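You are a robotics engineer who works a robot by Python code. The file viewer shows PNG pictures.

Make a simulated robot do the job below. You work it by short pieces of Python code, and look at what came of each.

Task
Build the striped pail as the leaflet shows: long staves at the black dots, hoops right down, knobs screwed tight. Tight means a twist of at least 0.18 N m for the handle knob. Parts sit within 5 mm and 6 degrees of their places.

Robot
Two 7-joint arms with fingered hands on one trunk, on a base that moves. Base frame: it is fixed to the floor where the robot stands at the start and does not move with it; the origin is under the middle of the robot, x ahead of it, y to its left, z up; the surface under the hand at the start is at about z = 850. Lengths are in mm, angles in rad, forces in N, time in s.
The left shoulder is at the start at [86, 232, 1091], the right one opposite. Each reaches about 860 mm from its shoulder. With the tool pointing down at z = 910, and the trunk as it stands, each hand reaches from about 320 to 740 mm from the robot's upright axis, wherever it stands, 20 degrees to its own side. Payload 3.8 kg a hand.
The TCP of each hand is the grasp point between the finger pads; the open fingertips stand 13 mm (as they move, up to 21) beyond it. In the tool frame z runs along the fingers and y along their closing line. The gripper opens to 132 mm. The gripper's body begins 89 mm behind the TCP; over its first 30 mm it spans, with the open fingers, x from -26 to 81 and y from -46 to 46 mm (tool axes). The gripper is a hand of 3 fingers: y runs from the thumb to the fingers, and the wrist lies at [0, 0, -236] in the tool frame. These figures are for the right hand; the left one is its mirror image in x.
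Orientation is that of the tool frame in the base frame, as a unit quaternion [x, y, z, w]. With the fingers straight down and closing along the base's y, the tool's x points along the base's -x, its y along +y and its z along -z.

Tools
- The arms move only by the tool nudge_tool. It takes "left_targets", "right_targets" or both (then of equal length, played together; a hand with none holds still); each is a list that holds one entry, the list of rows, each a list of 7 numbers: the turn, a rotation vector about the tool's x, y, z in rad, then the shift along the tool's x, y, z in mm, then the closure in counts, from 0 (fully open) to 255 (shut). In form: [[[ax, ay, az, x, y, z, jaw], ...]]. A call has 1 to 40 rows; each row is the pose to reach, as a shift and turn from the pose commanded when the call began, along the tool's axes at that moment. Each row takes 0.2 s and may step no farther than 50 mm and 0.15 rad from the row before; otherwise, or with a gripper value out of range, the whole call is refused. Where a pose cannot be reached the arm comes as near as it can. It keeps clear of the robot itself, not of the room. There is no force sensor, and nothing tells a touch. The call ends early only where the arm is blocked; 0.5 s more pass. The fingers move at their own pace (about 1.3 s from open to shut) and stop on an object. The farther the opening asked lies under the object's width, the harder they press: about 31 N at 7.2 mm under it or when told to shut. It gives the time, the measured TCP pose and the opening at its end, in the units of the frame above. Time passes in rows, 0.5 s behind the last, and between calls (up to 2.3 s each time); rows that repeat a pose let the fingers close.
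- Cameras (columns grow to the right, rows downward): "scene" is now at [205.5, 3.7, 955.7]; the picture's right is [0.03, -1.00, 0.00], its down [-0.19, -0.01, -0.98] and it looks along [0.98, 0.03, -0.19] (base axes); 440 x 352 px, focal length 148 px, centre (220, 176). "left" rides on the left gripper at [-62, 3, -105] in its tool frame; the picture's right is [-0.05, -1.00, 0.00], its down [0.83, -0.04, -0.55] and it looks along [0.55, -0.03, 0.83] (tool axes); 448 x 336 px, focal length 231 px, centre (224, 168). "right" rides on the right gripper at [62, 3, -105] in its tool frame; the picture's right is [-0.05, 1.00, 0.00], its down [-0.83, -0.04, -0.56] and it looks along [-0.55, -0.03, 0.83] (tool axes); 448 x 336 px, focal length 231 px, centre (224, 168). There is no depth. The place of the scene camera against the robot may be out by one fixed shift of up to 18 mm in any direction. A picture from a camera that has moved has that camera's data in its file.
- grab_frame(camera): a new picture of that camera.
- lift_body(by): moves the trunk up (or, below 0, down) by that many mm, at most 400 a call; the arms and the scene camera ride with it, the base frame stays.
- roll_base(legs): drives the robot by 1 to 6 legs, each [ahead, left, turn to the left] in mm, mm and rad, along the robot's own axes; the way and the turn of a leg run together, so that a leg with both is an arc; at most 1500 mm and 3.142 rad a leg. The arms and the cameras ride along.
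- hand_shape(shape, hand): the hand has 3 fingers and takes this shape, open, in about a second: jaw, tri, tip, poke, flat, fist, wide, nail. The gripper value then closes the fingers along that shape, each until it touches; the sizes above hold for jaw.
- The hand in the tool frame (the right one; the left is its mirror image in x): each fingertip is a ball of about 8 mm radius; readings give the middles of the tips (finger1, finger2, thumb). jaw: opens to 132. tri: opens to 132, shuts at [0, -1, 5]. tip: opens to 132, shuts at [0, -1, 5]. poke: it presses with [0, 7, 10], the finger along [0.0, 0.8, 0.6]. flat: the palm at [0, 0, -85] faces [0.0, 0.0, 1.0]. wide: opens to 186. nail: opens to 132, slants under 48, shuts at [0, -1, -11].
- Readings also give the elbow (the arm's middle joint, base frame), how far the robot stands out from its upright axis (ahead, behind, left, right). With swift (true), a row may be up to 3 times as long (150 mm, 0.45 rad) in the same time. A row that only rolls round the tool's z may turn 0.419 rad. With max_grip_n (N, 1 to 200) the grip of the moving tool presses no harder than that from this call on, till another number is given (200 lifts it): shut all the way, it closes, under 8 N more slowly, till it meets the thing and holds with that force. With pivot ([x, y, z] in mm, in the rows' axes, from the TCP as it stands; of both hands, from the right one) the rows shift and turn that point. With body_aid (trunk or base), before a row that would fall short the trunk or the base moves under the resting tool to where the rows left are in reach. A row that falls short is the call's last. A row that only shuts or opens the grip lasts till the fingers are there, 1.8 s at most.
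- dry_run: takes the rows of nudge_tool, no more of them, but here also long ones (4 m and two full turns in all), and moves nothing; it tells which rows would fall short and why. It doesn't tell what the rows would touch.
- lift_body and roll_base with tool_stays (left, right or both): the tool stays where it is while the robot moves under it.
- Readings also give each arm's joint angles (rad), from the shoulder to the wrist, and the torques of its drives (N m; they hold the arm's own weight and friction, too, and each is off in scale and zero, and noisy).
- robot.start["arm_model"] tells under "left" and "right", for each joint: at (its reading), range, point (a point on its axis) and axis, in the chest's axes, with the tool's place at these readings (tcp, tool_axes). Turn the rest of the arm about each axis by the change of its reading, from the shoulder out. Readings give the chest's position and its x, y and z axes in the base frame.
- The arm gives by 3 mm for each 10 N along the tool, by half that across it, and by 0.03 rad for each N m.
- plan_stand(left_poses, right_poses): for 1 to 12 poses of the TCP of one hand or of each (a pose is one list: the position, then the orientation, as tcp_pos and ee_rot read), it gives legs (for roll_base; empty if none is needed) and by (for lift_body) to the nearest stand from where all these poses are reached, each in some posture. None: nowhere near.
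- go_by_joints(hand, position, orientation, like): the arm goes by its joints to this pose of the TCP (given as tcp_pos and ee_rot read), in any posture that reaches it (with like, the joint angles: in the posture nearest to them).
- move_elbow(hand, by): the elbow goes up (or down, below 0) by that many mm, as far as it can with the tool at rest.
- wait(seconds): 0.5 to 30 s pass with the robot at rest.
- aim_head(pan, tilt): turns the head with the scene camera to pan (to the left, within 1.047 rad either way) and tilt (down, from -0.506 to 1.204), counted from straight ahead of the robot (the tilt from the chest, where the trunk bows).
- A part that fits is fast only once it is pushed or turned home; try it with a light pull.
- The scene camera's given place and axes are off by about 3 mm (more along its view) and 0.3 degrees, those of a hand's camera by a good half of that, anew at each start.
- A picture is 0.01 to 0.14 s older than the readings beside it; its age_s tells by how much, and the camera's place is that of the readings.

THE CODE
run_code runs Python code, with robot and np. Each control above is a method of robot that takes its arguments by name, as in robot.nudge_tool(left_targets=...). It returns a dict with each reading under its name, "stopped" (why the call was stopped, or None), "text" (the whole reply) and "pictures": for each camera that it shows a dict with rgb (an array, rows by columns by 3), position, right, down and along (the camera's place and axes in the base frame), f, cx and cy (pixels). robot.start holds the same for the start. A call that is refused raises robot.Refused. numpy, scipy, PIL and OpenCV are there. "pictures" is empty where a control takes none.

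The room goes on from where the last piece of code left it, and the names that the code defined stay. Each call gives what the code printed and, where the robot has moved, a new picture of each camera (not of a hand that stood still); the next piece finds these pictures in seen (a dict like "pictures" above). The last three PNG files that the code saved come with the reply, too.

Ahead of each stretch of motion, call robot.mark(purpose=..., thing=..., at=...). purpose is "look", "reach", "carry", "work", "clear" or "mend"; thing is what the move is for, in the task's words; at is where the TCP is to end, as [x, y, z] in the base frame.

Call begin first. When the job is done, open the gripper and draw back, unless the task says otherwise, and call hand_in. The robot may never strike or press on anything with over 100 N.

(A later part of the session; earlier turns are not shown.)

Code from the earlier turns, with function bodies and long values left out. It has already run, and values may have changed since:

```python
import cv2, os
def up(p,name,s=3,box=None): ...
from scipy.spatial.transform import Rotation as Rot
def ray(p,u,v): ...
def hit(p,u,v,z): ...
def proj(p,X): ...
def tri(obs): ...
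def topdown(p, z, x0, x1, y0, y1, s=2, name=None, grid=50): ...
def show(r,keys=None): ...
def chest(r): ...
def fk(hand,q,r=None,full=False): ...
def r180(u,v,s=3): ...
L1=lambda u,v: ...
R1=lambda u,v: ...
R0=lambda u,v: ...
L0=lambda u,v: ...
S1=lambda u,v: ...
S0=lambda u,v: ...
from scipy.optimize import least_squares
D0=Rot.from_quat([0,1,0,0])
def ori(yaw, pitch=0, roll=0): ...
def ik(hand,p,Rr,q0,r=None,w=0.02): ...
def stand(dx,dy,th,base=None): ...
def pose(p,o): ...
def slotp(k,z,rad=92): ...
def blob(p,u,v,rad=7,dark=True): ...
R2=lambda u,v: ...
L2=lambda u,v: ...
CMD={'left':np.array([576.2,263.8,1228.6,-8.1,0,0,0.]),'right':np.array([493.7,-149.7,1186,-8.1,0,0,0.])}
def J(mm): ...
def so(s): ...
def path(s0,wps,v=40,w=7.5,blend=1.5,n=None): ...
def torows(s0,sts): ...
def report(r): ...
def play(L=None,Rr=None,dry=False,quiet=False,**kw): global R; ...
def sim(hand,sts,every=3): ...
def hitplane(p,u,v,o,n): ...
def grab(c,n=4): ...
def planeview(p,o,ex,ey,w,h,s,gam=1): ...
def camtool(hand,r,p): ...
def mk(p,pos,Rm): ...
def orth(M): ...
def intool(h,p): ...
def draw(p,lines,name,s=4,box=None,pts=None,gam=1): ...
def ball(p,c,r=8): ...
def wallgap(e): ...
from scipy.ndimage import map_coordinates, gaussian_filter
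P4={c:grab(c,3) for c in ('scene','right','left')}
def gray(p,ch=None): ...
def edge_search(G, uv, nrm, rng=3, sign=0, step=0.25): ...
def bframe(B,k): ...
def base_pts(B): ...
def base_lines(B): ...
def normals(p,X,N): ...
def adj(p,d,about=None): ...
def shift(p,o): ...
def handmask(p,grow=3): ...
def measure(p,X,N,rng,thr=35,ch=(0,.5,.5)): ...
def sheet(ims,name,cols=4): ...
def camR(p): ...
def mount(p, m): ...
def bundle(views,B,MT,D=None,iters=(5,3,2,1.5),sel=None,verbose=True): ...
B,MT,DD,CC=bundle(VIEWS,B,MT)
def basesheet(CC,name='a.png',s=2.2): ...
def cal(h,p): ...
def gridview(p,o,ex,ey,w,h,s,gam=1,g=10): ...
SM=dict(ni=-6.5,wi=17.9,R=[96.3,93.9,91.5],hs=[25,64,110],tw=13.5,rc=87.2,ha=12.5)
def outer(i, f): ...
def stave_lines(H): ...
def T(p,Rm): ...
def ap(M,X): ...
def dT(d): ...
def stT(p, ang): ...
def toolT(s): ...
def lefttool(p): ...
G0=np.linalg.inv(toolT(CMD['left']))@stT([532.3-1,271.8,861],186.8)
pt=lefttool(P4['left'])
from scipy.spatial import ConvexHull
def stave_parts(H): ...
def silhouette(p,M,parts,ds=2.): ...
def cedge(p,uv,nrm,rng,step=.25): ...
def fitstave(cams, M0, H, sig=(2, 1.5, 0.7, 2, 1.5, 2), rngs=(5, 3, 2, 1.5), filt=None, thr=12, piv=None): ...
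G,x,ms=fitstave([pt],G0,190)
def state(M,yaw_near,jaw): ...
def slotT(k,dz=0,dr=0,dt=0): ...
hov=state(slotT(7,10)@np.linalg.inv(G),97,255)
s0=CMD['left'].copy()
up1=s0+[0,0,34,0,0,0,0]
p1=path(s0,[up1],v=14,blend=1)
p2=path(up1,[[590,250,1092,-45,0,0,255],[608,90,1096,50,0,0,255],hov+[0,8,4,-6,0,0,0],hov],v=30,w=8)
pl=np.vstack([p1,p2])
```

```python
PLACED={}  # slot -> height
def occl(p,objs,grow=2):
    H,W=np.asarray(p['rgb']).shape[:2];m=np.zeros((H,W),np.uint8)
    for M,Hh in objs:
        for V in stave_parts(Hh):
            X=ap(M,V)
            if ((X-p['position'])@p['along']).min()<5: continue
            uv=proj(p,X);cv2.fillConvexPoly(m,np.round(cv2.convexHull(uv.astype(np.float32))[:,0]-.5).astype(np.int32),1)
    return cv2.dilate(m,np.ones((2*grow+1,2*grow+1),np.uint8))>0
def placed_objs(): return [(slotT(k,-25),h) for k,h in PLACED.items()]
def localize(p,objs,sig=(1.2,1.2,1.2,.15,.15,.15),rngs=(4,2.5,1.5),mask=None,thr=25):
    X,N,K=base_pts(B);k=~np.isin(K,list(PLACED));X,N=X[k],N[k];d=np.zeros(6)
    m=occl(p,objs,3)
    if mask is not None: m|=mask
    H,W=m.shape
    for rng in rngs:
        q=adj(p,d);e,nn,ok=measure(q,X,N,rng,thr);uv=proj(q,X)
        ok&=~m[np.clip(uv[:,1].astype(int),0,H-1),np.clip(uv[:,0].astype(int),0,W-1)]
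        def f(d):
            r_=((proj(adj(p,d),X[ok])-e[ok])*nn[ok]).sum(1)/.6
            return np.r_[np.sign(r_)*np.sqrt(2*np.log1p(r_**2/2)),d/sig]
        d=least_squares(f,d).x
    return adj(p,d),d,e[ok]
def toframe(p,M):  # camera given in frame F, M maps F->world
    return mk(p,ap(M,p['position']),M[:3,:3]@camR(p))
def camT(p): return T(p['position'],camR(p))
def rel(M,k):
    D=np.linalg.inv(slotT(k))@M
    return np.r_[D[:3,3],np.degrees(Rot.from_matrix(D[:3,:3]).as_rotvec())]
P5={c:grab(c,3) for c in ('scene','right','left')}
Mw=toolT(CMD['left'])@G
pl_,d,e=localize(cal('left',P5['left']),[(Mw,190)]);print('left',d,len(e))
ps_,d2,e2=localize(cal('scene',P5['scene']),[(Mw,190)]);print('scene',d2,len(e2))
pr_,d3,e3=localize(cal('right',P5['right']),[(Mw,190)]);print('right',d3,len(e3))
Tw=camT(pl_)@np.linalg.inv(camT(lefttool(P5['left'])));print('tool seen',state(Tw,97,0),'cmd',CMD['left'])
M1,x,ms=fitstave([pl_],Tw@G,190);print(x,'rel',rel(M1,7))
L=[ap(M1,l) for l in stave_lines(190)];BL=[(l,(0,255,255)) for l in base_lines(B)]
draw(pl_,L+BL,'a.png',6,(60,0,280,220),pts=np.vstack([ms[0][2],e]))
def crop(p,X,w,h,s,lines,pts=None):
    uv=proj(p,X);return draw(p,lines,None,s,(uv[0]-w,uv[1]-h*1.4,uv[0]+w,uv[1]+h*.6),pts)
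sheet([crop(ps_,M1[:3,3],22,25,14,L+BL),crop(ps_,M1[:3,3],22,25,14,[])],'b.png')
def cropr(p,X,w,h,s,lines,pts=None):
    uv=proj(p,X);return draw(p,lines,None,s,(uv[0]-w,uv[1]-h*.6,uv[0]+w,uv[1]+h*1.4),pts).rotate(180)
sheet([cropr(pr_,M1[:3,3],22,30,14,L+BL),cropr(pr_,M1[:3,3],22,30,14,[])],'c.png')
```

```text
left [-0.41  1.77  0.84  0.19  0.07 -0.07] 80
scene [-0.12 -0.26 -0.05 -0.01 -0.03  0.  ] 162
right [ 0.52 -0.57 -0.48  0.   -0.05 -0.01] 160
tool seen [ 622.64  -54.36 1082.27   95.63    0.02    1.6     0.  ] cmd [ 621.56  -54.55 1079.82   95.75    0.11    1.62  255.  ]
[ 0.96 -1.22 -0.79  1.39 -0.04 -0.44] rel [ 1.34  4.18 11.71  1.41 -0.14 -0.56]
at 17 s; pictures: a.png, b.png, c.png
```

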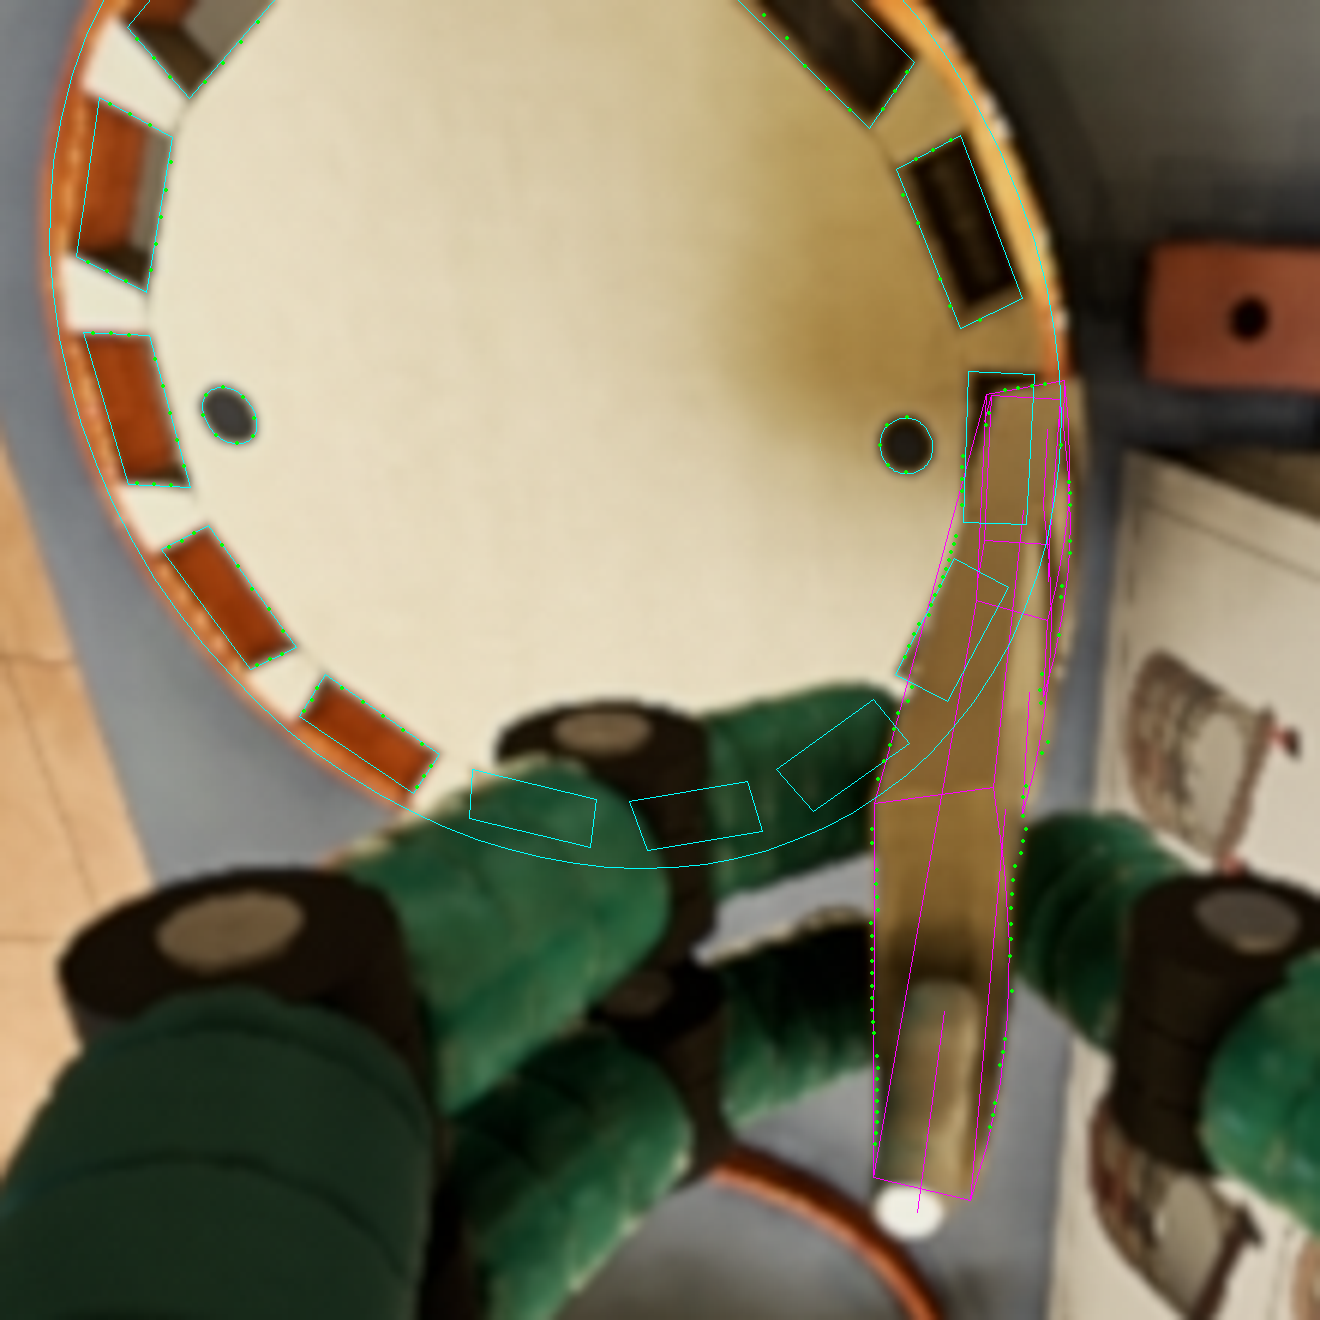

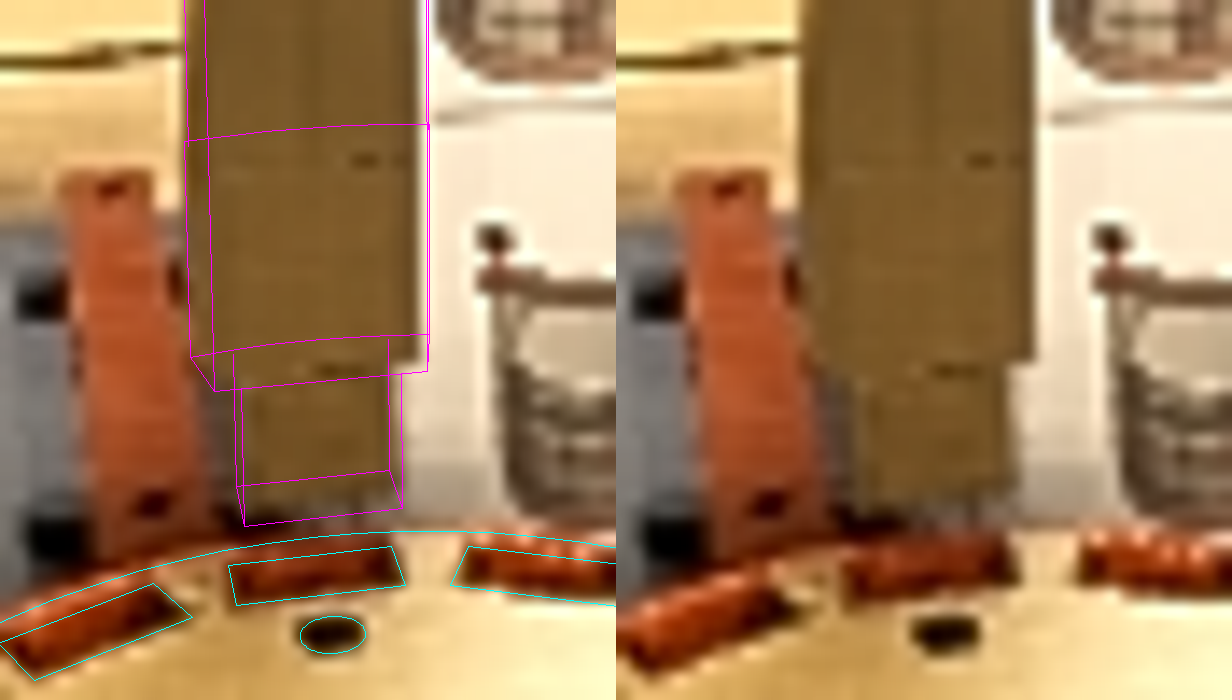

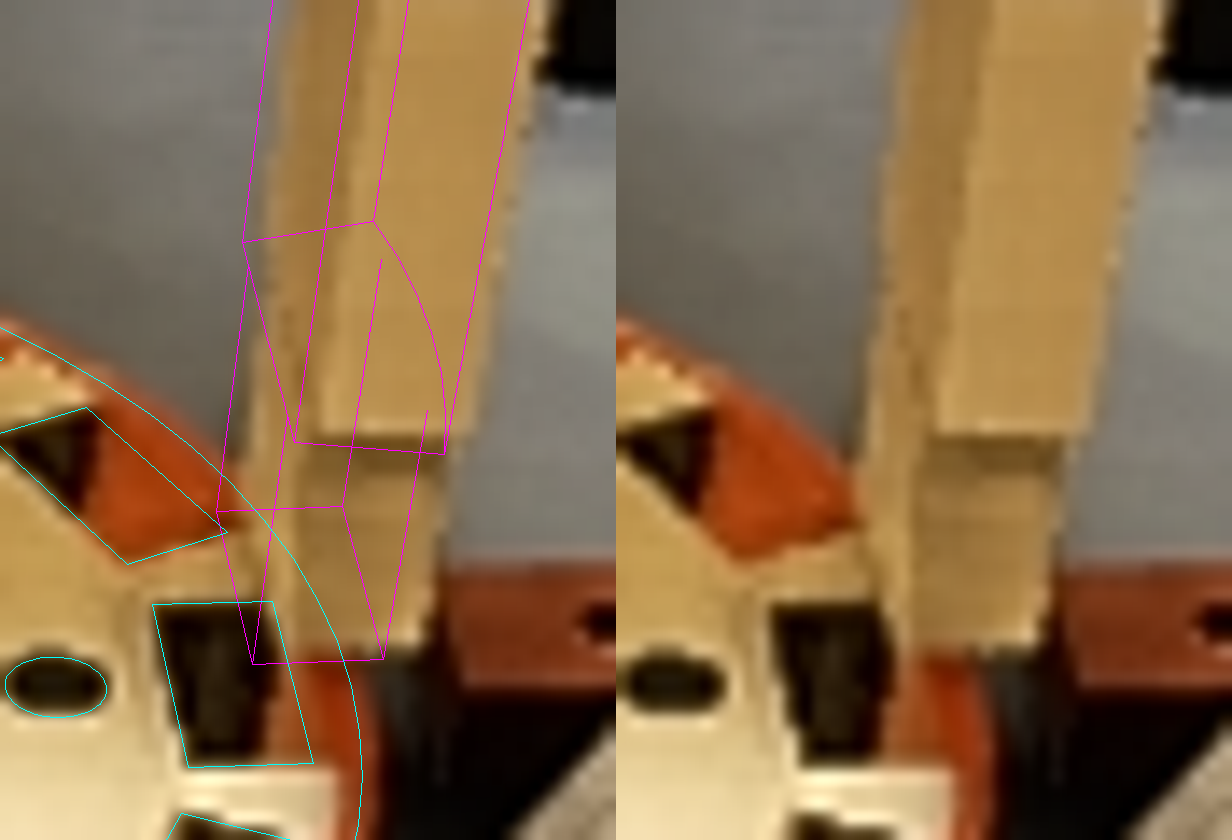

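```python
Pv=T([0,0,175],np.eye(3))
Mi=M1@Pv@dT(np.array([0,0,1.,1.2,0,0]))@np.linalg.inv(Pv)
def flt(H):
    def f(ci,X): return (X[:,2]<H-25) if ci>0 else ~((X[:,2]>H-1)&(H>150)&(X[:,0]>14))
    return f
M2,x,ms=fitstave([pl_,ps_,pr_],Mi,190,sig=(2,2,2,2,1.5,2),rngs=(2.5,2,1.5,1.5),filt=flt(190));print(x,'rel',rel(M2,7))
for i,c in enumerate([pl_,ps_,pr_]):
    Mx,x,_=fitstave([c],M2,190,sig=(.7,.7,.5,2,1.5,2),rngs=(1.5,1.5),filt=lambda ci,X:flt(190)(i,X));print(i,rel(Mx,7))
L=[ap(M2,l) for l in stave_lines(190)]
sheet([draw(pl_,L+BL,None,6,(190,40,270,220),pts=ms[0][2]),draw(pl_,[],None,6,(190,40,270,220),gam=.7)],'a.png')
sheet([crop(ps_,M2[:3,3],22,30,14,L+BL,ms[1][2]),cropr(pr_,M2[:3,3],22,30,14,L+BL,ms[2][2])],'b.png')
c,n,t=bframe(B,8);c9,n9,t9=bframe(B,9)
sheet([gridview(pl_,c+87*n,n,-t,50,50,14,.6,g=5),gridview(pl_,c+87*bframe(B,0)[1],bframe(B,0)[1],-bframe(B,0)[2],50,50,14,.8,g=5)],'c.png')
```

```text
[-0.81  0.2  -0.89 -0.34 -0.01  0.5 ] rel [ 0.59  7.02 11.91  2.27 -0.16 -0.05]
0 [ 0.83  7.37 11.57  2.39 -0.18  0.1 ]
1 [ 0.68  6.41 11.82  2.04 -0.19 -0.87]
2 [-0.31  7.16 11.86  2.45  0.1   0.23]
at 17 s; pictures: a.png, b.png, c.png
```

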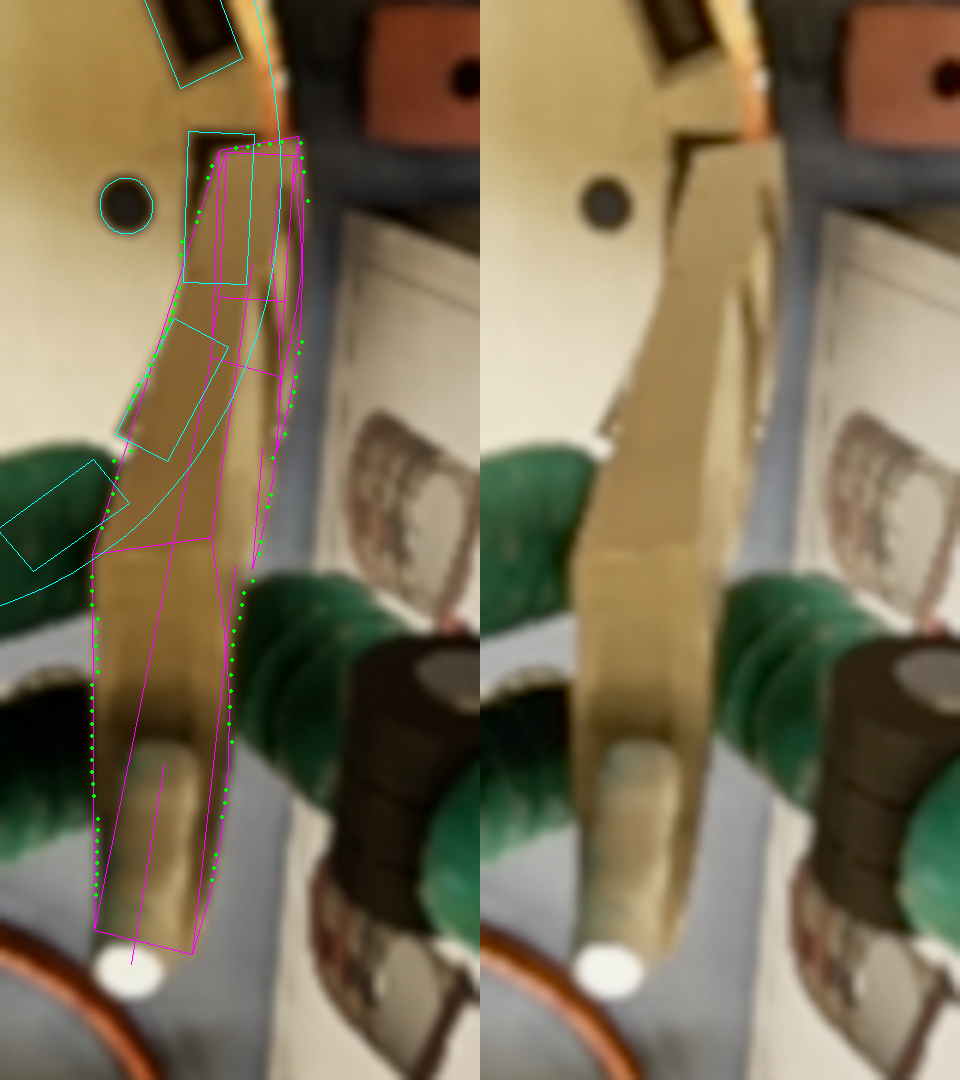

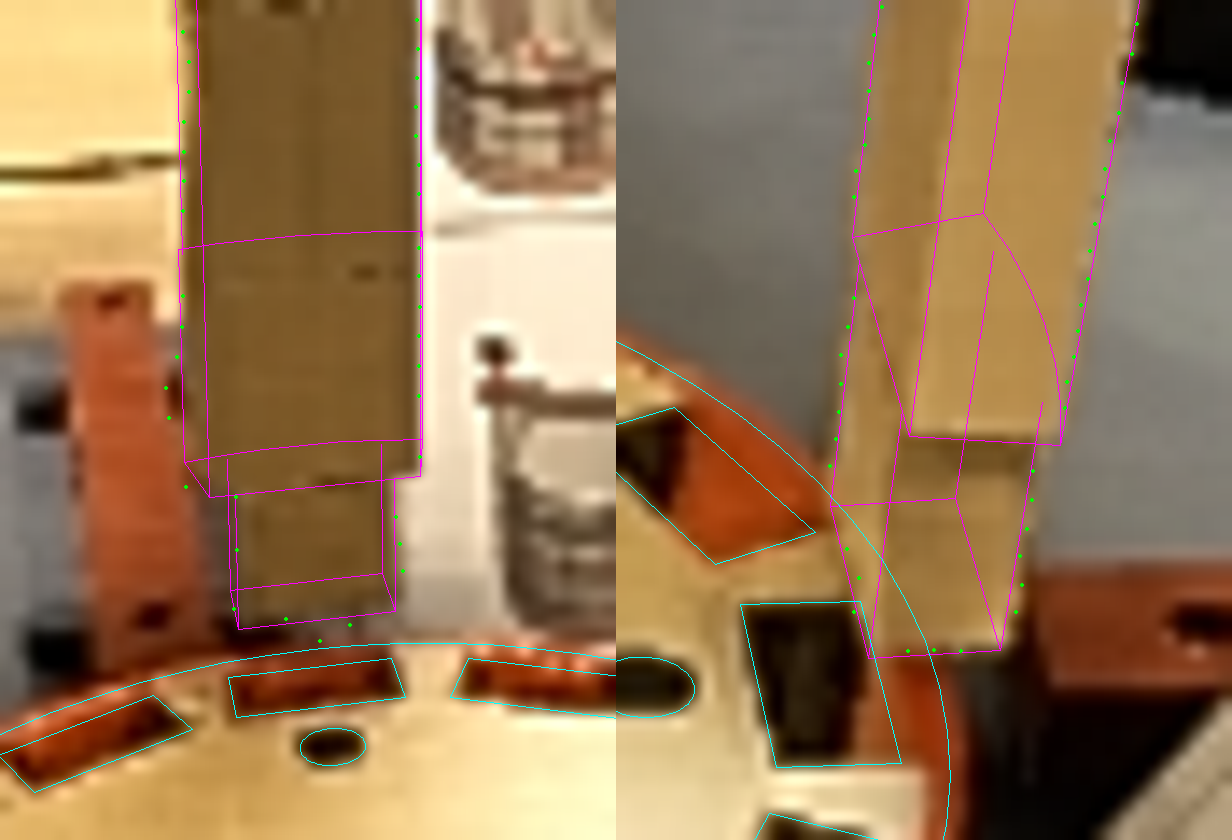

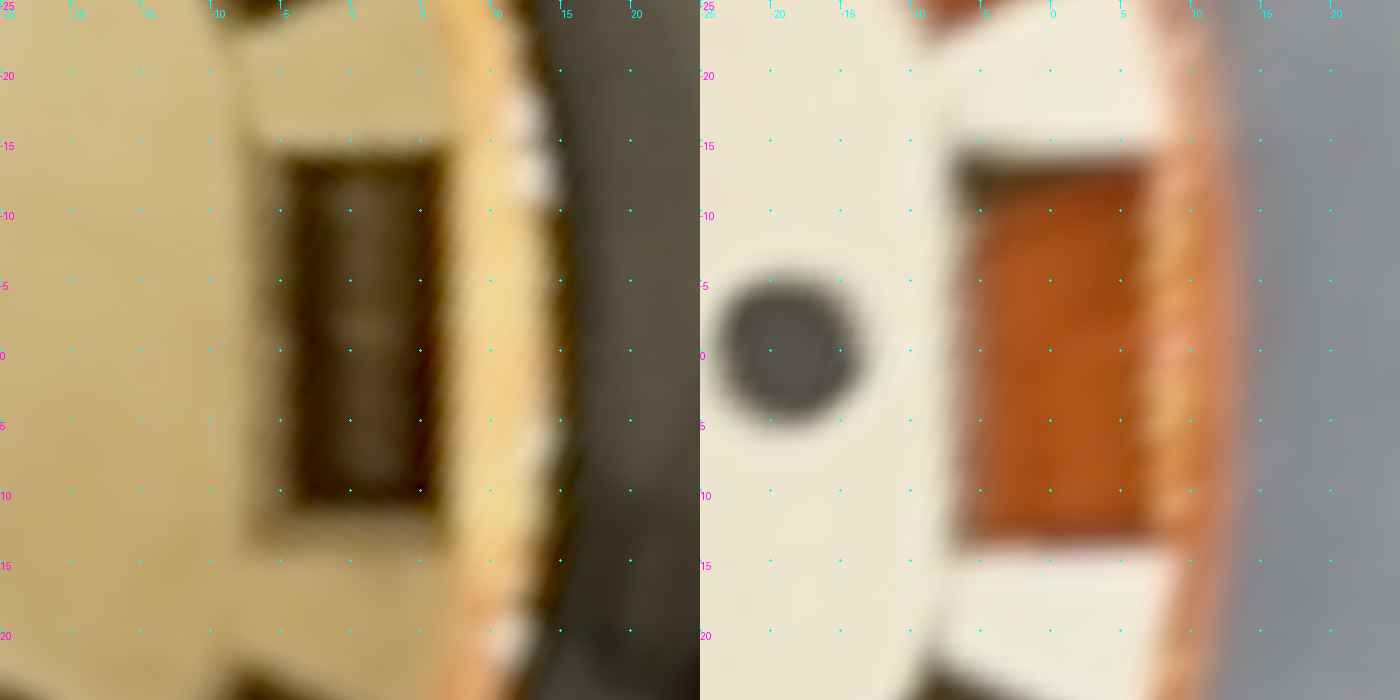

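```python
SM['tw']=13.7;SM['ni']=-6.7;B['ro']=95.2;B['R']=100.7
def entry(k,z,dl,f,sa,al=4.,be=6.):
    cl=np.array([sa*13.7,6.7,0]);ct=np.array([sa*(14.2-dl),7.0-dl,z])
    Rm=Rot.from_rotvec(np.radians([-be*f,sa*al*f,0]))
    return slotT(k)@T(ct,Rm)@T(-cl,np.eye(3))
def cornerpos(M,k,sa):
    c=ap(np.linalg.inv(slotT(k))@M,[sa*13.7,6.7,0]);return np.array([14.2-sa*c[0] if sa else c[0],7.0-c[1],c[2]])
Geff=np.linalg.inv(toolT(CMD['left']))@M2     # stave in the commanded tool frame
Gt=np.linalg.inv(Tw)@M2;print(Gt,Geff)
tg=state(entry(7,3,2,1,1)@np.linalg.inv(Geff),97,255);print(tg)
robot.mark(purpose="carry",thing="long stave",at=[float(v) for v in tg[:3]])
r=play(path(CMD['left'],[tg],v=10,w=3,blend=1))
def look(k,H,Gt,Minit=None,use=('scene','right'),sig=(1.5,1.5,1,1,.7,1),sa=1,rngs=(3,2,1.5,1.5),n=2,big=False):
    global LK
    Pp={c:grab(c,n) for c in ('left',)+tuple(use)}
    Mw=toolT(CMD['left'])@Geff if Minit is None else Minit
    objs=[(Mw,H)]+placed_objs();cams=[];ds=[]
    for c in Pp:
        q,d,e=localize(cal(c,Pp[c]),objs);cams.append(q);ds.append((c,d,len(e)))
    Tw=camT(cams[0])@np.linalg.inv(camT(lefttool(Pp['left'])))
    M0=Tw@Gt;side=np.sign(ap(np.linalg.inv(M0),cams[0]['position'])[0])
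    def fl(ci,X):
        if ci==0: return ~((X[:,2]>H-1)&(H>150)&(X[:,0]*side<-14))
        keep=X[:,2]<H-25;W=ap(M0,X);c=np.array(cams[ci]['position'])
        for Mo,h in placed_objs():
            if np.linalg.norm(Mo[:2,3]-c[:2])<np.linalg.norm(M0[:2,3]-c[:2]):
                m=occl(cams[ci],[(Mo,h)],2);uv=proj(cams[ci],W).astype(int)
                keep&=~m[np.clip(uv[:,1],0,m.shape[0]-1),np.clip(uv[:,0],0,m.shape[1]-1)]
        return keep&(W[:,2]>B['z']+.5)
    M,x,ms=fitstave(cams,M0,H,sig=sig,rngs=rngs,filt=fl)
    print(ds);print('tool seen - cmd',(state(Tw,CMD['left'][3],0)-CMD['left'])[:6]);print('fit change',x,'\nrel',rel(M,k),'corner gaps t,n,z',cornerpos(M,k,sa))
    for i,c in enumerate(cams):
        Mx,_,m_=fitstave([c],M,H,sig=(.5,.5,.5,1.5,1.,1),rngs=(1.5,1.5),filt=lambda ci,X:fl(i,X));print('  ',ds[i][0],len(m_[0][0]),cornerpos(Mx,k,sa))
    L=[ap(M,l) for l in stave_lines(H)];BL=[(l,(0,255,255)) for l in base_lines(B)]
    ims=[draw(cams[0],L+BL,None,5,(185,40,275,208),pts=ms[0][2],gam=.8)]
    for i,c in enumerate(use):
        dist=np.linalg.norm(M[:3,3]-cams[i+1]['position']);w=int(45*cams[i+1]['f']/dist);w=max(w,18)
        ims.append((crop if c=='scene' else cropr)(cams[i+1],M[:3,3],w,w*1.8,230/w,L+BL,ms[i+1][2]))
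    sheet(ims,'a.png')
    LK=dict(M=M,Tw=Tw,cams=cams,P=Pp)
    return M,np.linalg.inv(Tw)@M,np.linalg.inv(toolT(CMD['left']))@M
M,Gt,Geff=look(7,190,Gt)
```

```text
[[  1.    -0.02  -0.     0.84]
 [ -0.02  -1.     0.07 -12.06]
 [ -0.    -0.07  -1.   177.14]
 [  0.     0.     0.     1.  ]] [[  1.    -0.01  -0.     1.06]
 [ -0.01  -1.     0.07 -13.14]
 [ -0.01  -0.07  -1.   174.65]
 [  0.     0.     0.     1.  ]]
[ 639.27  -63.25 1071.52   95.56    4.15    9.96  255.  ]
left cmd [ 639.27  -63.25 1071.52   95.56    4.15    9.96  255.  ] err [-1.67  0.25  1.58] rot(deg) [-0.47 -0.2   0.22] open 7.6 elbow [417.2, 60.1, 1255.6]
    q [1.955, 0.166, -1.531, 0.19, -1.189, 1.876, 0.688] tau [27.16, 5.23, 1.84, -4.19, 0.17, 0.2, 0.01]
right cmd [ 578. -305.  990.   97.    0.    0.    0.] err [ 0.1  0.9 -2. ] rot(deg) [0.08 0.09 0.22] open 131.9 elbow [322.4, -456.6, 1219.3]
    q [1.58, 0.942, -1.258, 1.386, 1.648, -1.581, -2.63] tau [13.47, 4.74, 7.68, -0.03, 0.2, -0.07, -0.07]
t 18.2 stopped None
[('left', array([ 0.4 ,  0.96,  0.72,  0.11,  0.01, -0.07]), 80), ('scene', array([-0.22, -0.36, -0.  ,  0.01, -0.01, -0.  ]), 157), ('right', array([ 0.3 ,  0.08, -0.39, -0.07, -0.01,  0.01]), 156)]
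tool seen - cmd [-0.09  0.18  2.05  0.07 -0.38 -0.03]
fit change [ 0.92  0.03 -1.83  0.13  0.21 -0.48] 
rel [-0.69 -2.87  2.51 -5.88  3.91 -0.35] corner gaps t,n,z [1.2  3.33 0.89]
   left 94 [0.97 3.01 0.71]
   scene 60 [1.88 6.36 0.98]
   right 63 [-1.08  4.05  0.87]
at 18 s; pictures: scene, left, a.png
```

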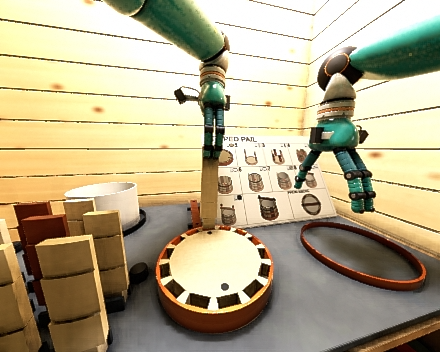

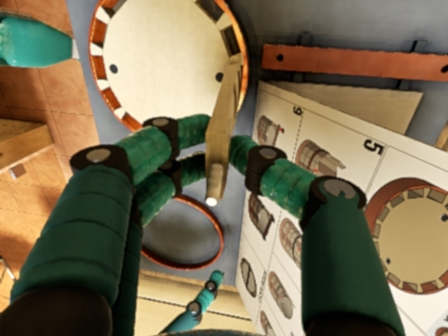

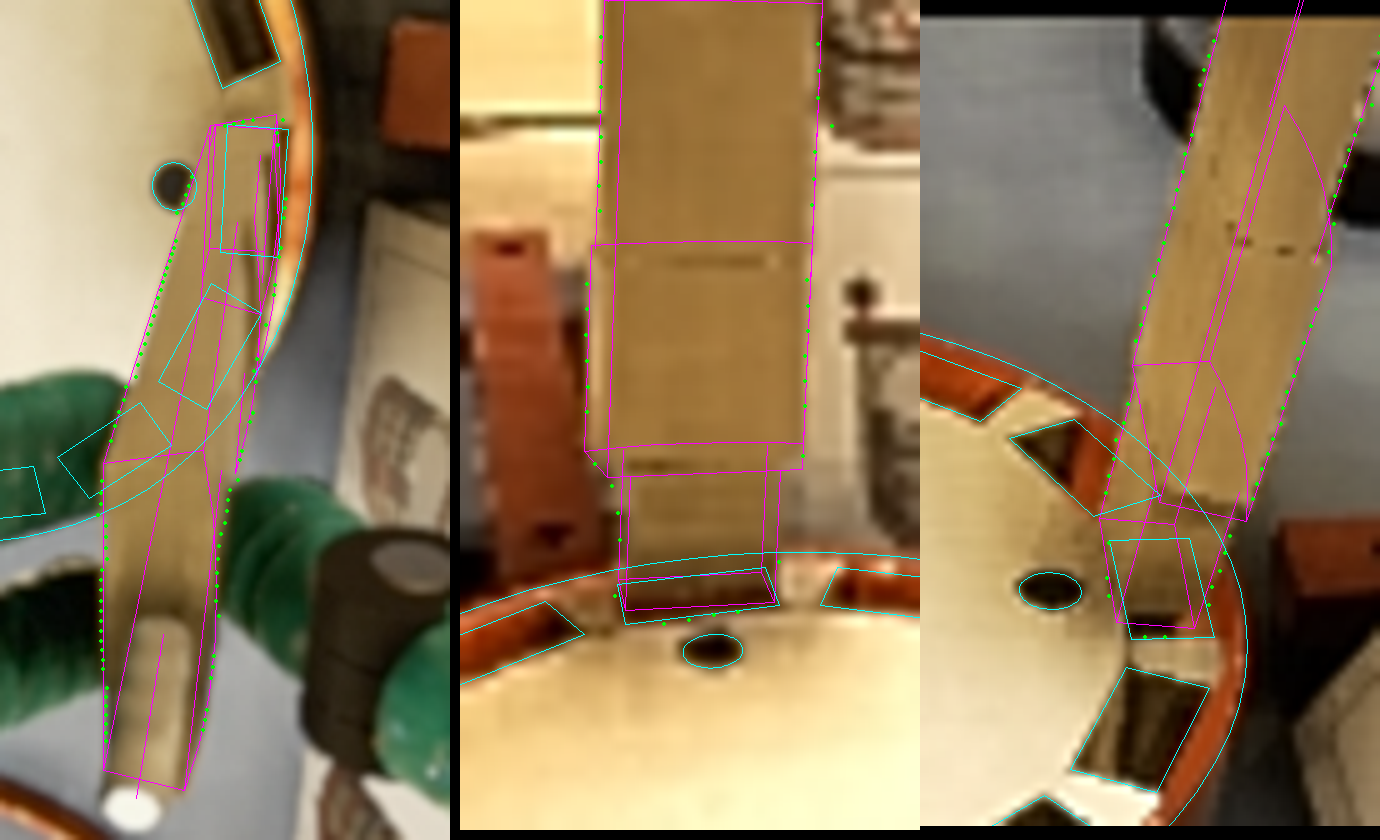

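```python
def look(k,H,Gt,use=('scene','right'),sig=(1.5,1.5,.3,1,.7,1),sa=1,rngs=(3,2,1.5,1.5),n=2,Pp=None,Minit=None):
    global LK
    Pp=Pp or {c:grab(c,n) for c in ('left',)+tuple(use)}
    Mw=toolT(CMD['left'])@Gt
    objs=[(Mw,H)]+placed_objs();cams=[];ds=[]
    for c in Pp:
        q,d,e=localize(cal(c,Pp[c]),objs);cams.append(q);ds.append((c,d,len(e)))
    Tw=camT(cams[0])@np.linalg.inv(camT(lefttool(Pp['left'])))
    M0=Tw@Gt if Minit is None else Minit;side=np.sign(ap(np.linalg.inv(M0),cams[0]['position'])[0])
    def fl(ci,X):
        if ci==0: return ~((X[:,2]>H-1)&(H>150)&(X[:,0]*side<-14))
        keep=(X[:,2]<H-25)&(X[:,2]>5);W=ap(M0,X);c=np.array(cams[ci]['position'])
        for Mo,h in placed_objs():
            if np.linalg.norm(Mo[:2,3]-c[:2])<np.linalg.norm(M0[:2,3]-c[:2]):
                m=occl(cams[ci],[(Mo,h)],2);uv=proj(cams[ci],W).astype(int)
                keep&=~m[np.clip(uv[:,1],0,m.shape[0]-1),np.clip(uv[:,0],0,m.shape[1]-1)]
        return keep&(W[:,2]>B['z']+4)
    M,x,ms=fitstave(cams,M0,H,sig=sig,rngs=rngs,filt=fl)
    print(ds);print('tool seen - cmd',(state(Tw,CMD['left'][3],0)-CMD['left'])[:6]);print('fit change',x,'\nrel',rel(M,k),'corner gaps t,n,z',cornerpos(M,k,sa))
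    for i,c in enumerate(cams):
        Mx,_,m_=fitstave([c],M,H,sig=(.3,.3,.2,.5,.5,.5) if i else (.5,.5,.2,1.5,1,1),rngs=(1.5,1.5),filt=lambda ci,X:fl(i,X));print('  ',ds[i][0],len(m_[0][0]),cornerpos(Mx,k,sa))
    L=[ap(M,l) for l in stave_lines(H)];BL=[(l,(0,255,255)) for l in base_lines(B)]
    ims=[draw(cams[0],L+BL,None,5,(175,40,265,208),pts=ms[0][2],gam=.8)]
    for i,c in enumerate(list(Pp)[1:]):
        dist=np.linalg.norm(M[:3,3]-cams[i+1]['position']);w=int(45*cams[i+1]['f']/dist);w=max(w,18)
        ims.append((crop if c=='scene' else cropr)(cams[i+1],M[:3,3],w,w*1.8,230/w,L+BL,ms[i+1][2]))
    sheet(ims,'a.png')
    LK=dict(M=M,Tw=Tw,cams=cams,P=Pp)
    return M,np.linalg.inv(Tw)@M,np.linalg.inv(toolT(CMD['left']))@M
Gt1=np.linalg.inv(Tw)@M2
M,Gt,Geff=look(7,190,Gt1,Pp=LK['P'])
```

```text
[('left', array([ 0.4 ,  0.96,  0.72,  0.11,  0.01, -0.07]), 79), ('scene', array([-0.22, -0.38, -0.  ,  0.01, -0.01,  0.  ]), 155), ('right', array([ 0.31,  0.09, -0.39, -0.07, -0.  ,  0.02]), 151)]
tool seen - cmd [-0.09  0.18  2.05  0.07 -0.38 -0.03]
fit change [ 0.69  0.12 -0.19  0.1   0.17 -0.63] 
rel [-0.69 -2.71  4.14 -5.92  3.86 -0.49] corner gaps t,n,z [1.19 3.21 2.53]
   left 95 [1.06 2.99 2.41]
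   scene 54 [1.38 3.22 2.53]
   right 55 [0.61 3.44 2.53]
at 18 s; pictures: a.png
```

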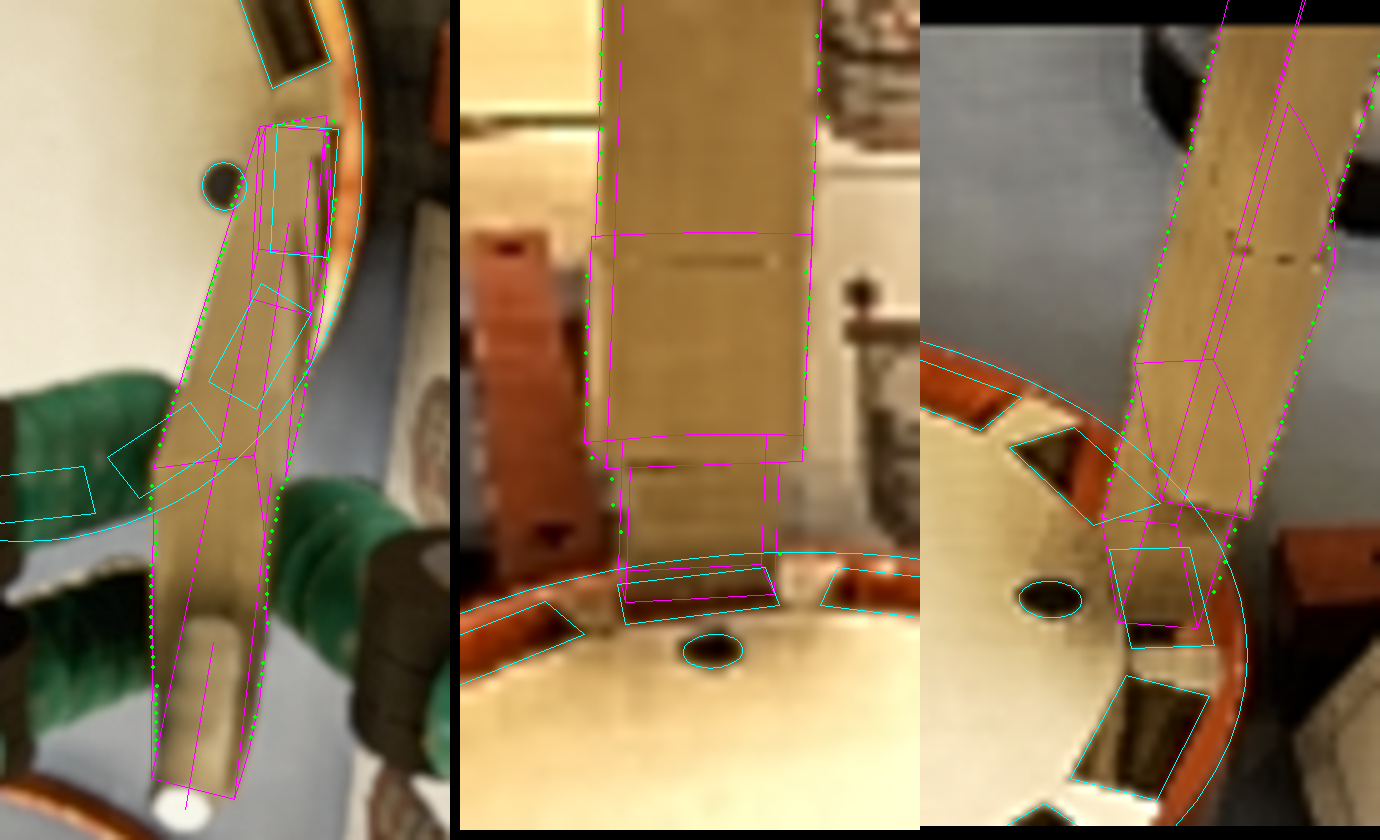

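```python
def insrows(k,seq,sa,Geff,al=4.,be=6.):
    Gi=np.linalg.inv(Geff)
    return np.array([state(entry(k,z,dl,f,sa,al,be)@Gi,CMD['left'][3],255) for z,dl,f in seq])
SEQ1=[(1,1.8,.95),(-.6,1.7,.93),(-1.1,.6,.9),(-1.3,-.6,.88),(-2.2,-.8,.85),(-3.8,-.8,.75),(-6,-.6,.6)]
pl=insrows(7,SEQ1,1,Geff);print(pl)
robot.mark(purpose="carry",thing="long stave",at=[float(v) for v in pl[-1,:3]])
r=play(pl)
M,Gt2,Geff2=look(7,190,Gt,sig=(1.5,1.5,1,1.5,1.5,1))
```

```text
[[ 639.85  -62.37 1070.04   96.07    4.12    9.72  255.  ]
 [ 639.57  -62.25 1068.46   96.08    4.04    9.6   255.  ]
 [ 640.19  -62.92 1067.98   96.09    3.92    9.42  255.  ]
 [ 641.13  -63.77 1067.8    96.1     3.84    9.3   255.  ]
 [ 640.76  -63.64 1066.92   96.11    3.72    9.12  255.  ]
 [ 638.78  -62.63 1065.37   96.15    3.33    8.51  255.  ]
 [ 635.6   -60.94 1063.2    96.19    2.74    7.61  255.  ]]
left cmd [ 635.6   -60.94 1063.2    96.19    2.74    7.61  255.  ] err [-1.8   0.24  5.1 ] rot(deg) [-0.25 -0.38  0.22] open 7.6 elbow [437.8, 124.3, 1275.4]
    q [1.946, 0.382, -1.543, 0.641, -1.14, 1.735, 0.911] tau [20.21, 3.5, 2.9, -2.81, 0.01, -0.3, 0.05]
right cmd [ 578. -305.  990.   97.    0.    0.    0.] err [-0.4  0.7 -2.2] rot(deg) [0.08 0.09 0.22] open 131.9 elbow [322.4, -456.6, 1219.3]
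    q [1.576, 0.939, -1.26, 1.382, 1.648, -1.581, -2.634] tau [12.82, 4.18, 7.0, 0.39, 0.22, -0.03, -0.07]
t 20.1 stopped None
[('left', array([ 1.4 ,  1.05,  0.99,  0.1 , -0.05, -0.04]), 86), ('scene', array([-0.06, -0.4 , -0.01,  0.  , -0.01, -0.01]), 149), ('right', array([ 0.44,  0.23, -0.19, -0.04, -0.04,  0.02]), 151)]
tool seen - cmd [-0.77  0.7   7.34  0.02 -0.25 -0.24]
fit change [ 0.29 -0.14  0.18  0.39 -0.    0.04] 
rel [ 0.49  2.12  0.37 -3.    2.53  0.01] corner gaps t,n,z [ 0.03 -1.79 -0.58]
   left 89 [-0.24 -1.89 -0.62]
   scene 53 [ 0.45 -2.12 -0.59]
   right 55 [-0.7  -1.62 -0.57]
at 20 s; pictures: scene, left, a.png
```

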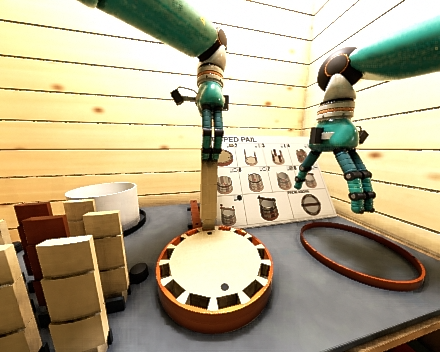

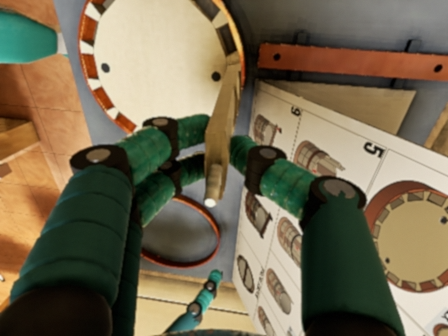

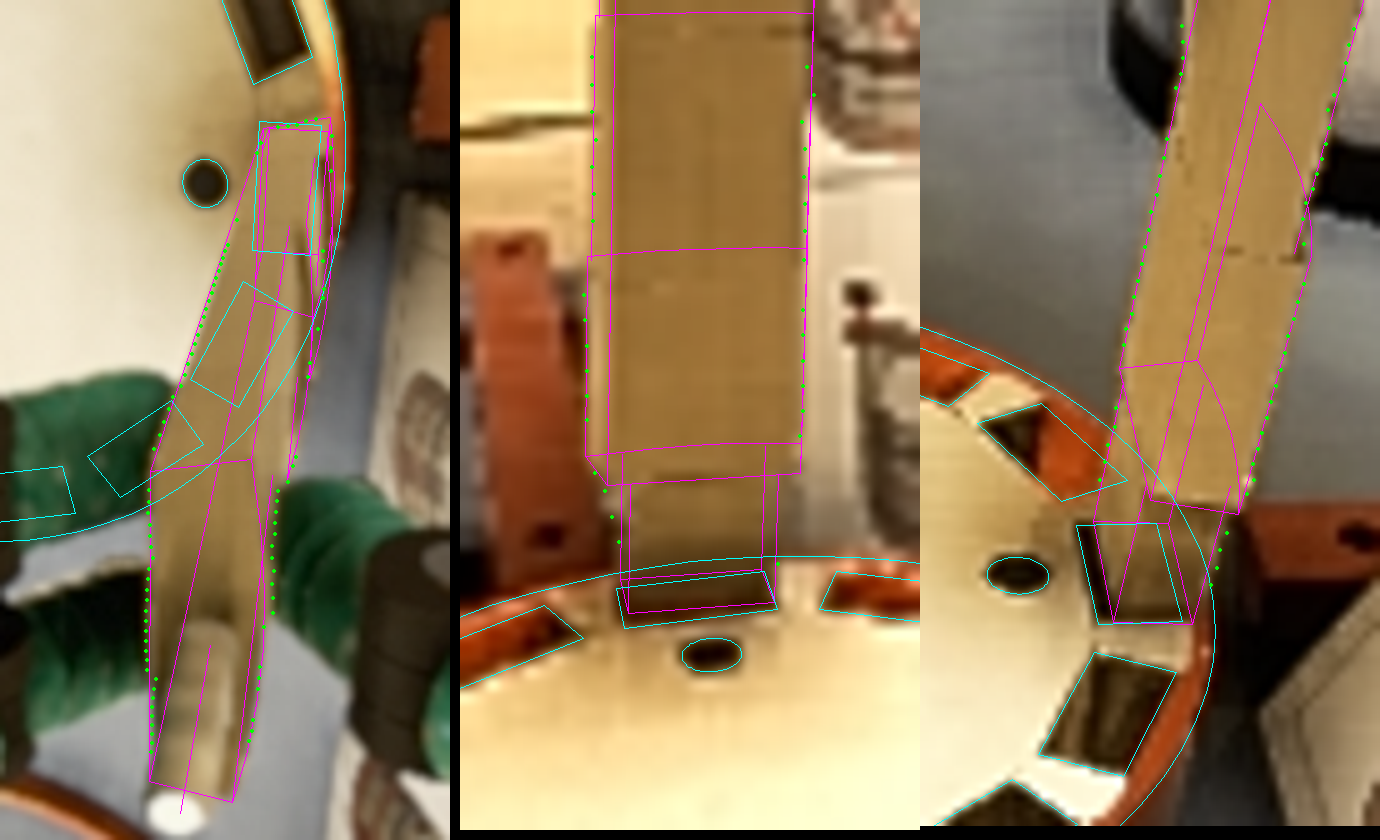

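```python
def entry(k,z,dt,dn,f,sa,sb,al=4.,be=7.):
    cl=np.array([sa*13.7,sb*6.7,0]);ct=np.array([sa*(14.2-dt),sb*(7.1-dn)-.1,z])
    return slotT(k)@T(ct,Rot.from_rotvec(np.radians([-sb*be*f,sa*al*f,0])))@T(-cl,np.eye(3))
SB=-1
def cornerpos(M,k,sa):
    c=ap(np.linalg.inv(slotT(k))@M,[sa*13.7,SB*6.7,0]);return np.array([14.2-sa*c[0],7.1-SB*(c[1]+.1),c[2]])
def insrows(k,seq,sa,sb,Geff,al=4.,be=7.):
    Gi=np.linalg.inv(Geff)
    return np.array([state(entry(k,z,dt,dn,f,sa,sb,al,be)@Gi,CMD['left'][3],255) for z,dt,dn,f in seq])
BIAS=np.array([.8,.2,2.2])
def geff(Gt,s):
    A=toolT(s);return np.linalg.inv(A)@T(BIAS,np.eye(3))@A@Gt2 if Gt is None else np.linalg.inv(A)@T(BIAS,np.eye(3))@A@Gt
Ge=geff(Gt2,CMD['left'])
tg=insrows(7,[(1.5,2,2,1),(-1,2,2,1),(-2.2,2,2,1)],1,-1,Ge)
pl=np.vstack([path(CMD['left'],[CMD['left']+[0,0,8,0,0,0,0],tg[0]],v=12,w=4,blend=.7),tg[1:]]);print(pl)
robot.mark(purpose="mend",thing="long stave",at=[float(v) for v in pl[-1,:3]])
r=play(pl)
M,Gt,Geff=look(7,190,Gt2,sig=(1.5,1.5,.3,1.5,1.5,1))
```

```text
[[ 635.36  -60.98 1068.6    96.2     2.75    7.53  255.  ]
 [ 628.23  -62.22 1070.88   96.27    3.02    5.27  255.  ]
 [ 618.54  -63.91 1070.47   96.36    3.4     2.2   255.  ]
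 [ 608.85  -65.59 1070.05   96.46    3.78   -0.87  255.  ]
 [ 603.3   -66.56 1069.81   96.52    4.     -2.63  255.  ]
 [ 603.3   -66.56 1067.31   96.52    4.     -2.63  255.  ]
 [ 603.3   -66.56 1066.11   96.52    4.     -2.63  255.  ]]
left cmd [ 603.3   -66.56 1066.11   96.52    4.     -2.63  255.  ] err [-0.8  -1.04  1.59] rot(deg) [-0.64 -0.33  0.37] open 7.4 elbow [437.1, 172.5, 1310.3]
    q [2.004, 0.557, -1.569, 1.159, -1.225, 1.553, 1.237] tau [24.56, 4.36, 6.07, -5.15, -0.03, 0.07, -0.04]
right cmd [ 578. -305.  990.   97.    0.    0.    0.] err [ 2.1 -0.2  0.7] rot(deg) [ 0.09 -0.08  0.22] open 131.9 elbow [322.4, -456.6, 1219.3]
    q [1.578, 0.941, -1.258, 1.384, 1.648, -1.581, -2.632] tau [13.25, 3.9, 6.92, 0.17, 0.22, -0.1, -0.11]
t 21.6 stopped None
[('left', array([-0.08,  0.97,  1.12,  0.07,  0.05, -0.03]), 79), ('scene', array([-0.33, -0.33,  0.  , -0.01, -0.03, -0.01]), 149), ('right', array([ 0.68,  0.14, -0.58, -0.07, -0.04, -0.01]), 151)]
tool seen - cmd [-1.    0.36  3.84  0.14 -0.65 -0.04]
fit change [-0.39  0.16 -0.1  -0.32 -0.18 -0.22] 
rel [ 0.23 -0.7   0.8   6.7   3.2  -0.04] corner gaps t,n,z [ 0.32 -0.12 -0.74]
   left 90 [-0.04  0.01 -0.84]
   scene 52 [ 0.64 -0.17 -0.75]
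   right 54 [ 0.16 -0.13 -0.75]
at 22 s; pictures: scene, left, a.png
```

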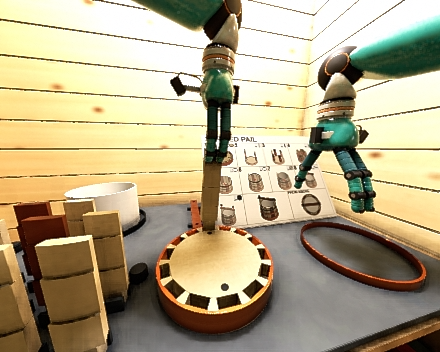

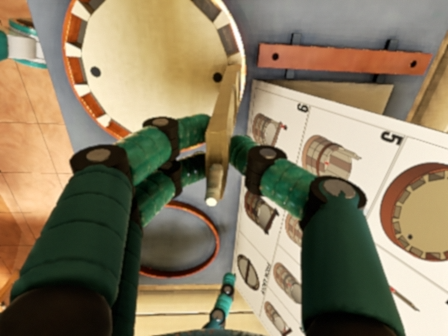

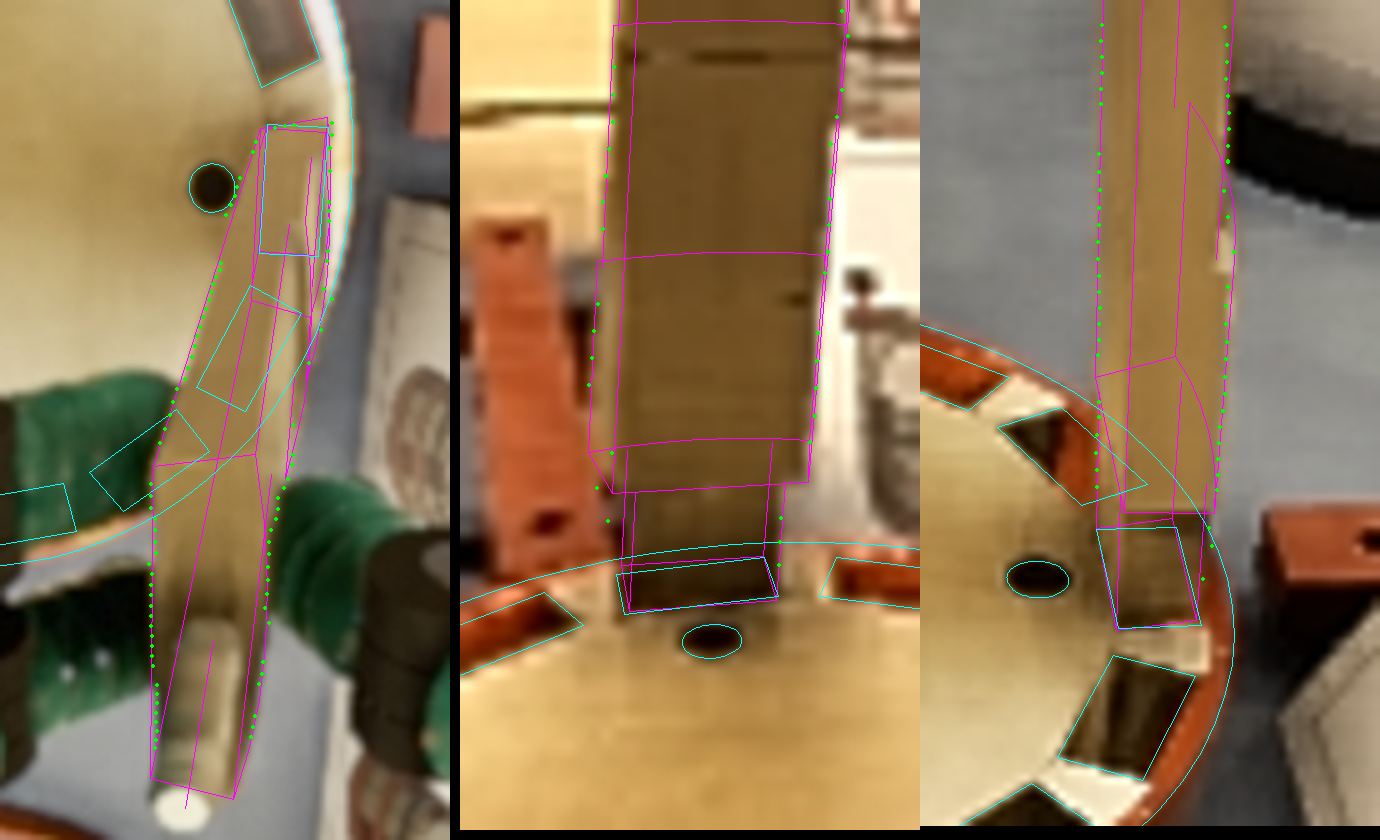

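```python
pl=insrows(7,[(-1.6,3.5,3.5,1),(-2.2,4.6,4.8,1),(-2.8,4.6,4.8,1)],1,-1,Ge)
r=play(pl)
M,Gt,Geff=look(7,190,Gt,sig=(1.5,1.5,.3,1.5,1.5,1))
```

```text
left cmd [ 605.78  -63.66 1065.51   96.52    4.     -2.63  255.  ] err [-1.18  0.76  1.39] rot(deg) [-0.74 -0.08  0.29] open 7.4 elbow [438.8, 176.7, 1308.4]
    q [1.998, 0.56, -1.571, 1.154, -1.227, 1.553, 1.227] tau [24.77, 4.0, 5.81, -5.22, -0.09, 0.04, 0.04]
right cmd [ 578. -305.  990.   97.    0.    0.    0.] err [ 2.  -0.2  0.8] rot(deg) [ 0.09 -0.08  0.22] open 131.9 elbow [323.5, -456.2, 1219.8]
    q [1.578, 0.941, -1.258, 1.384, 1.648, -1.581, -2.632] tau [12.92, 3.83, 7.11, 0.21, 0.2, 0.03, -0.13]
t 22.5 stopped None
[('left', array([ 0.29,  1.63,  1.35,  0.13,  0.03, -0.06]), 80), ('scene', array([-0.28, -0.31, -0.04, -0.01, -0.02, -0.01]), 148), ('right', array([ 0.72,  0.31, -0.7 , -0.06, -0.04,  0.01]), 154)]
tool seen - cmd [-0.53  0.38  3.34  0.13 -0.54  0.13]
fit change [-0.06 -0.04  0.09 -0.14  0.   -0.05] 
rel [-2.71  1.63 -0.32  6.4   3.3  -0.11] corner gaps t,n,z [ 3.26  2.19 -1.85]
   left 89 [ 3.12  2.09 -1.94]
   scene 51 [ 3.47  3.03 -1.76]
   right 54 [ 3.42  2.27 -1.83]
at 23 s; pictures: scene, left, a.png
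```

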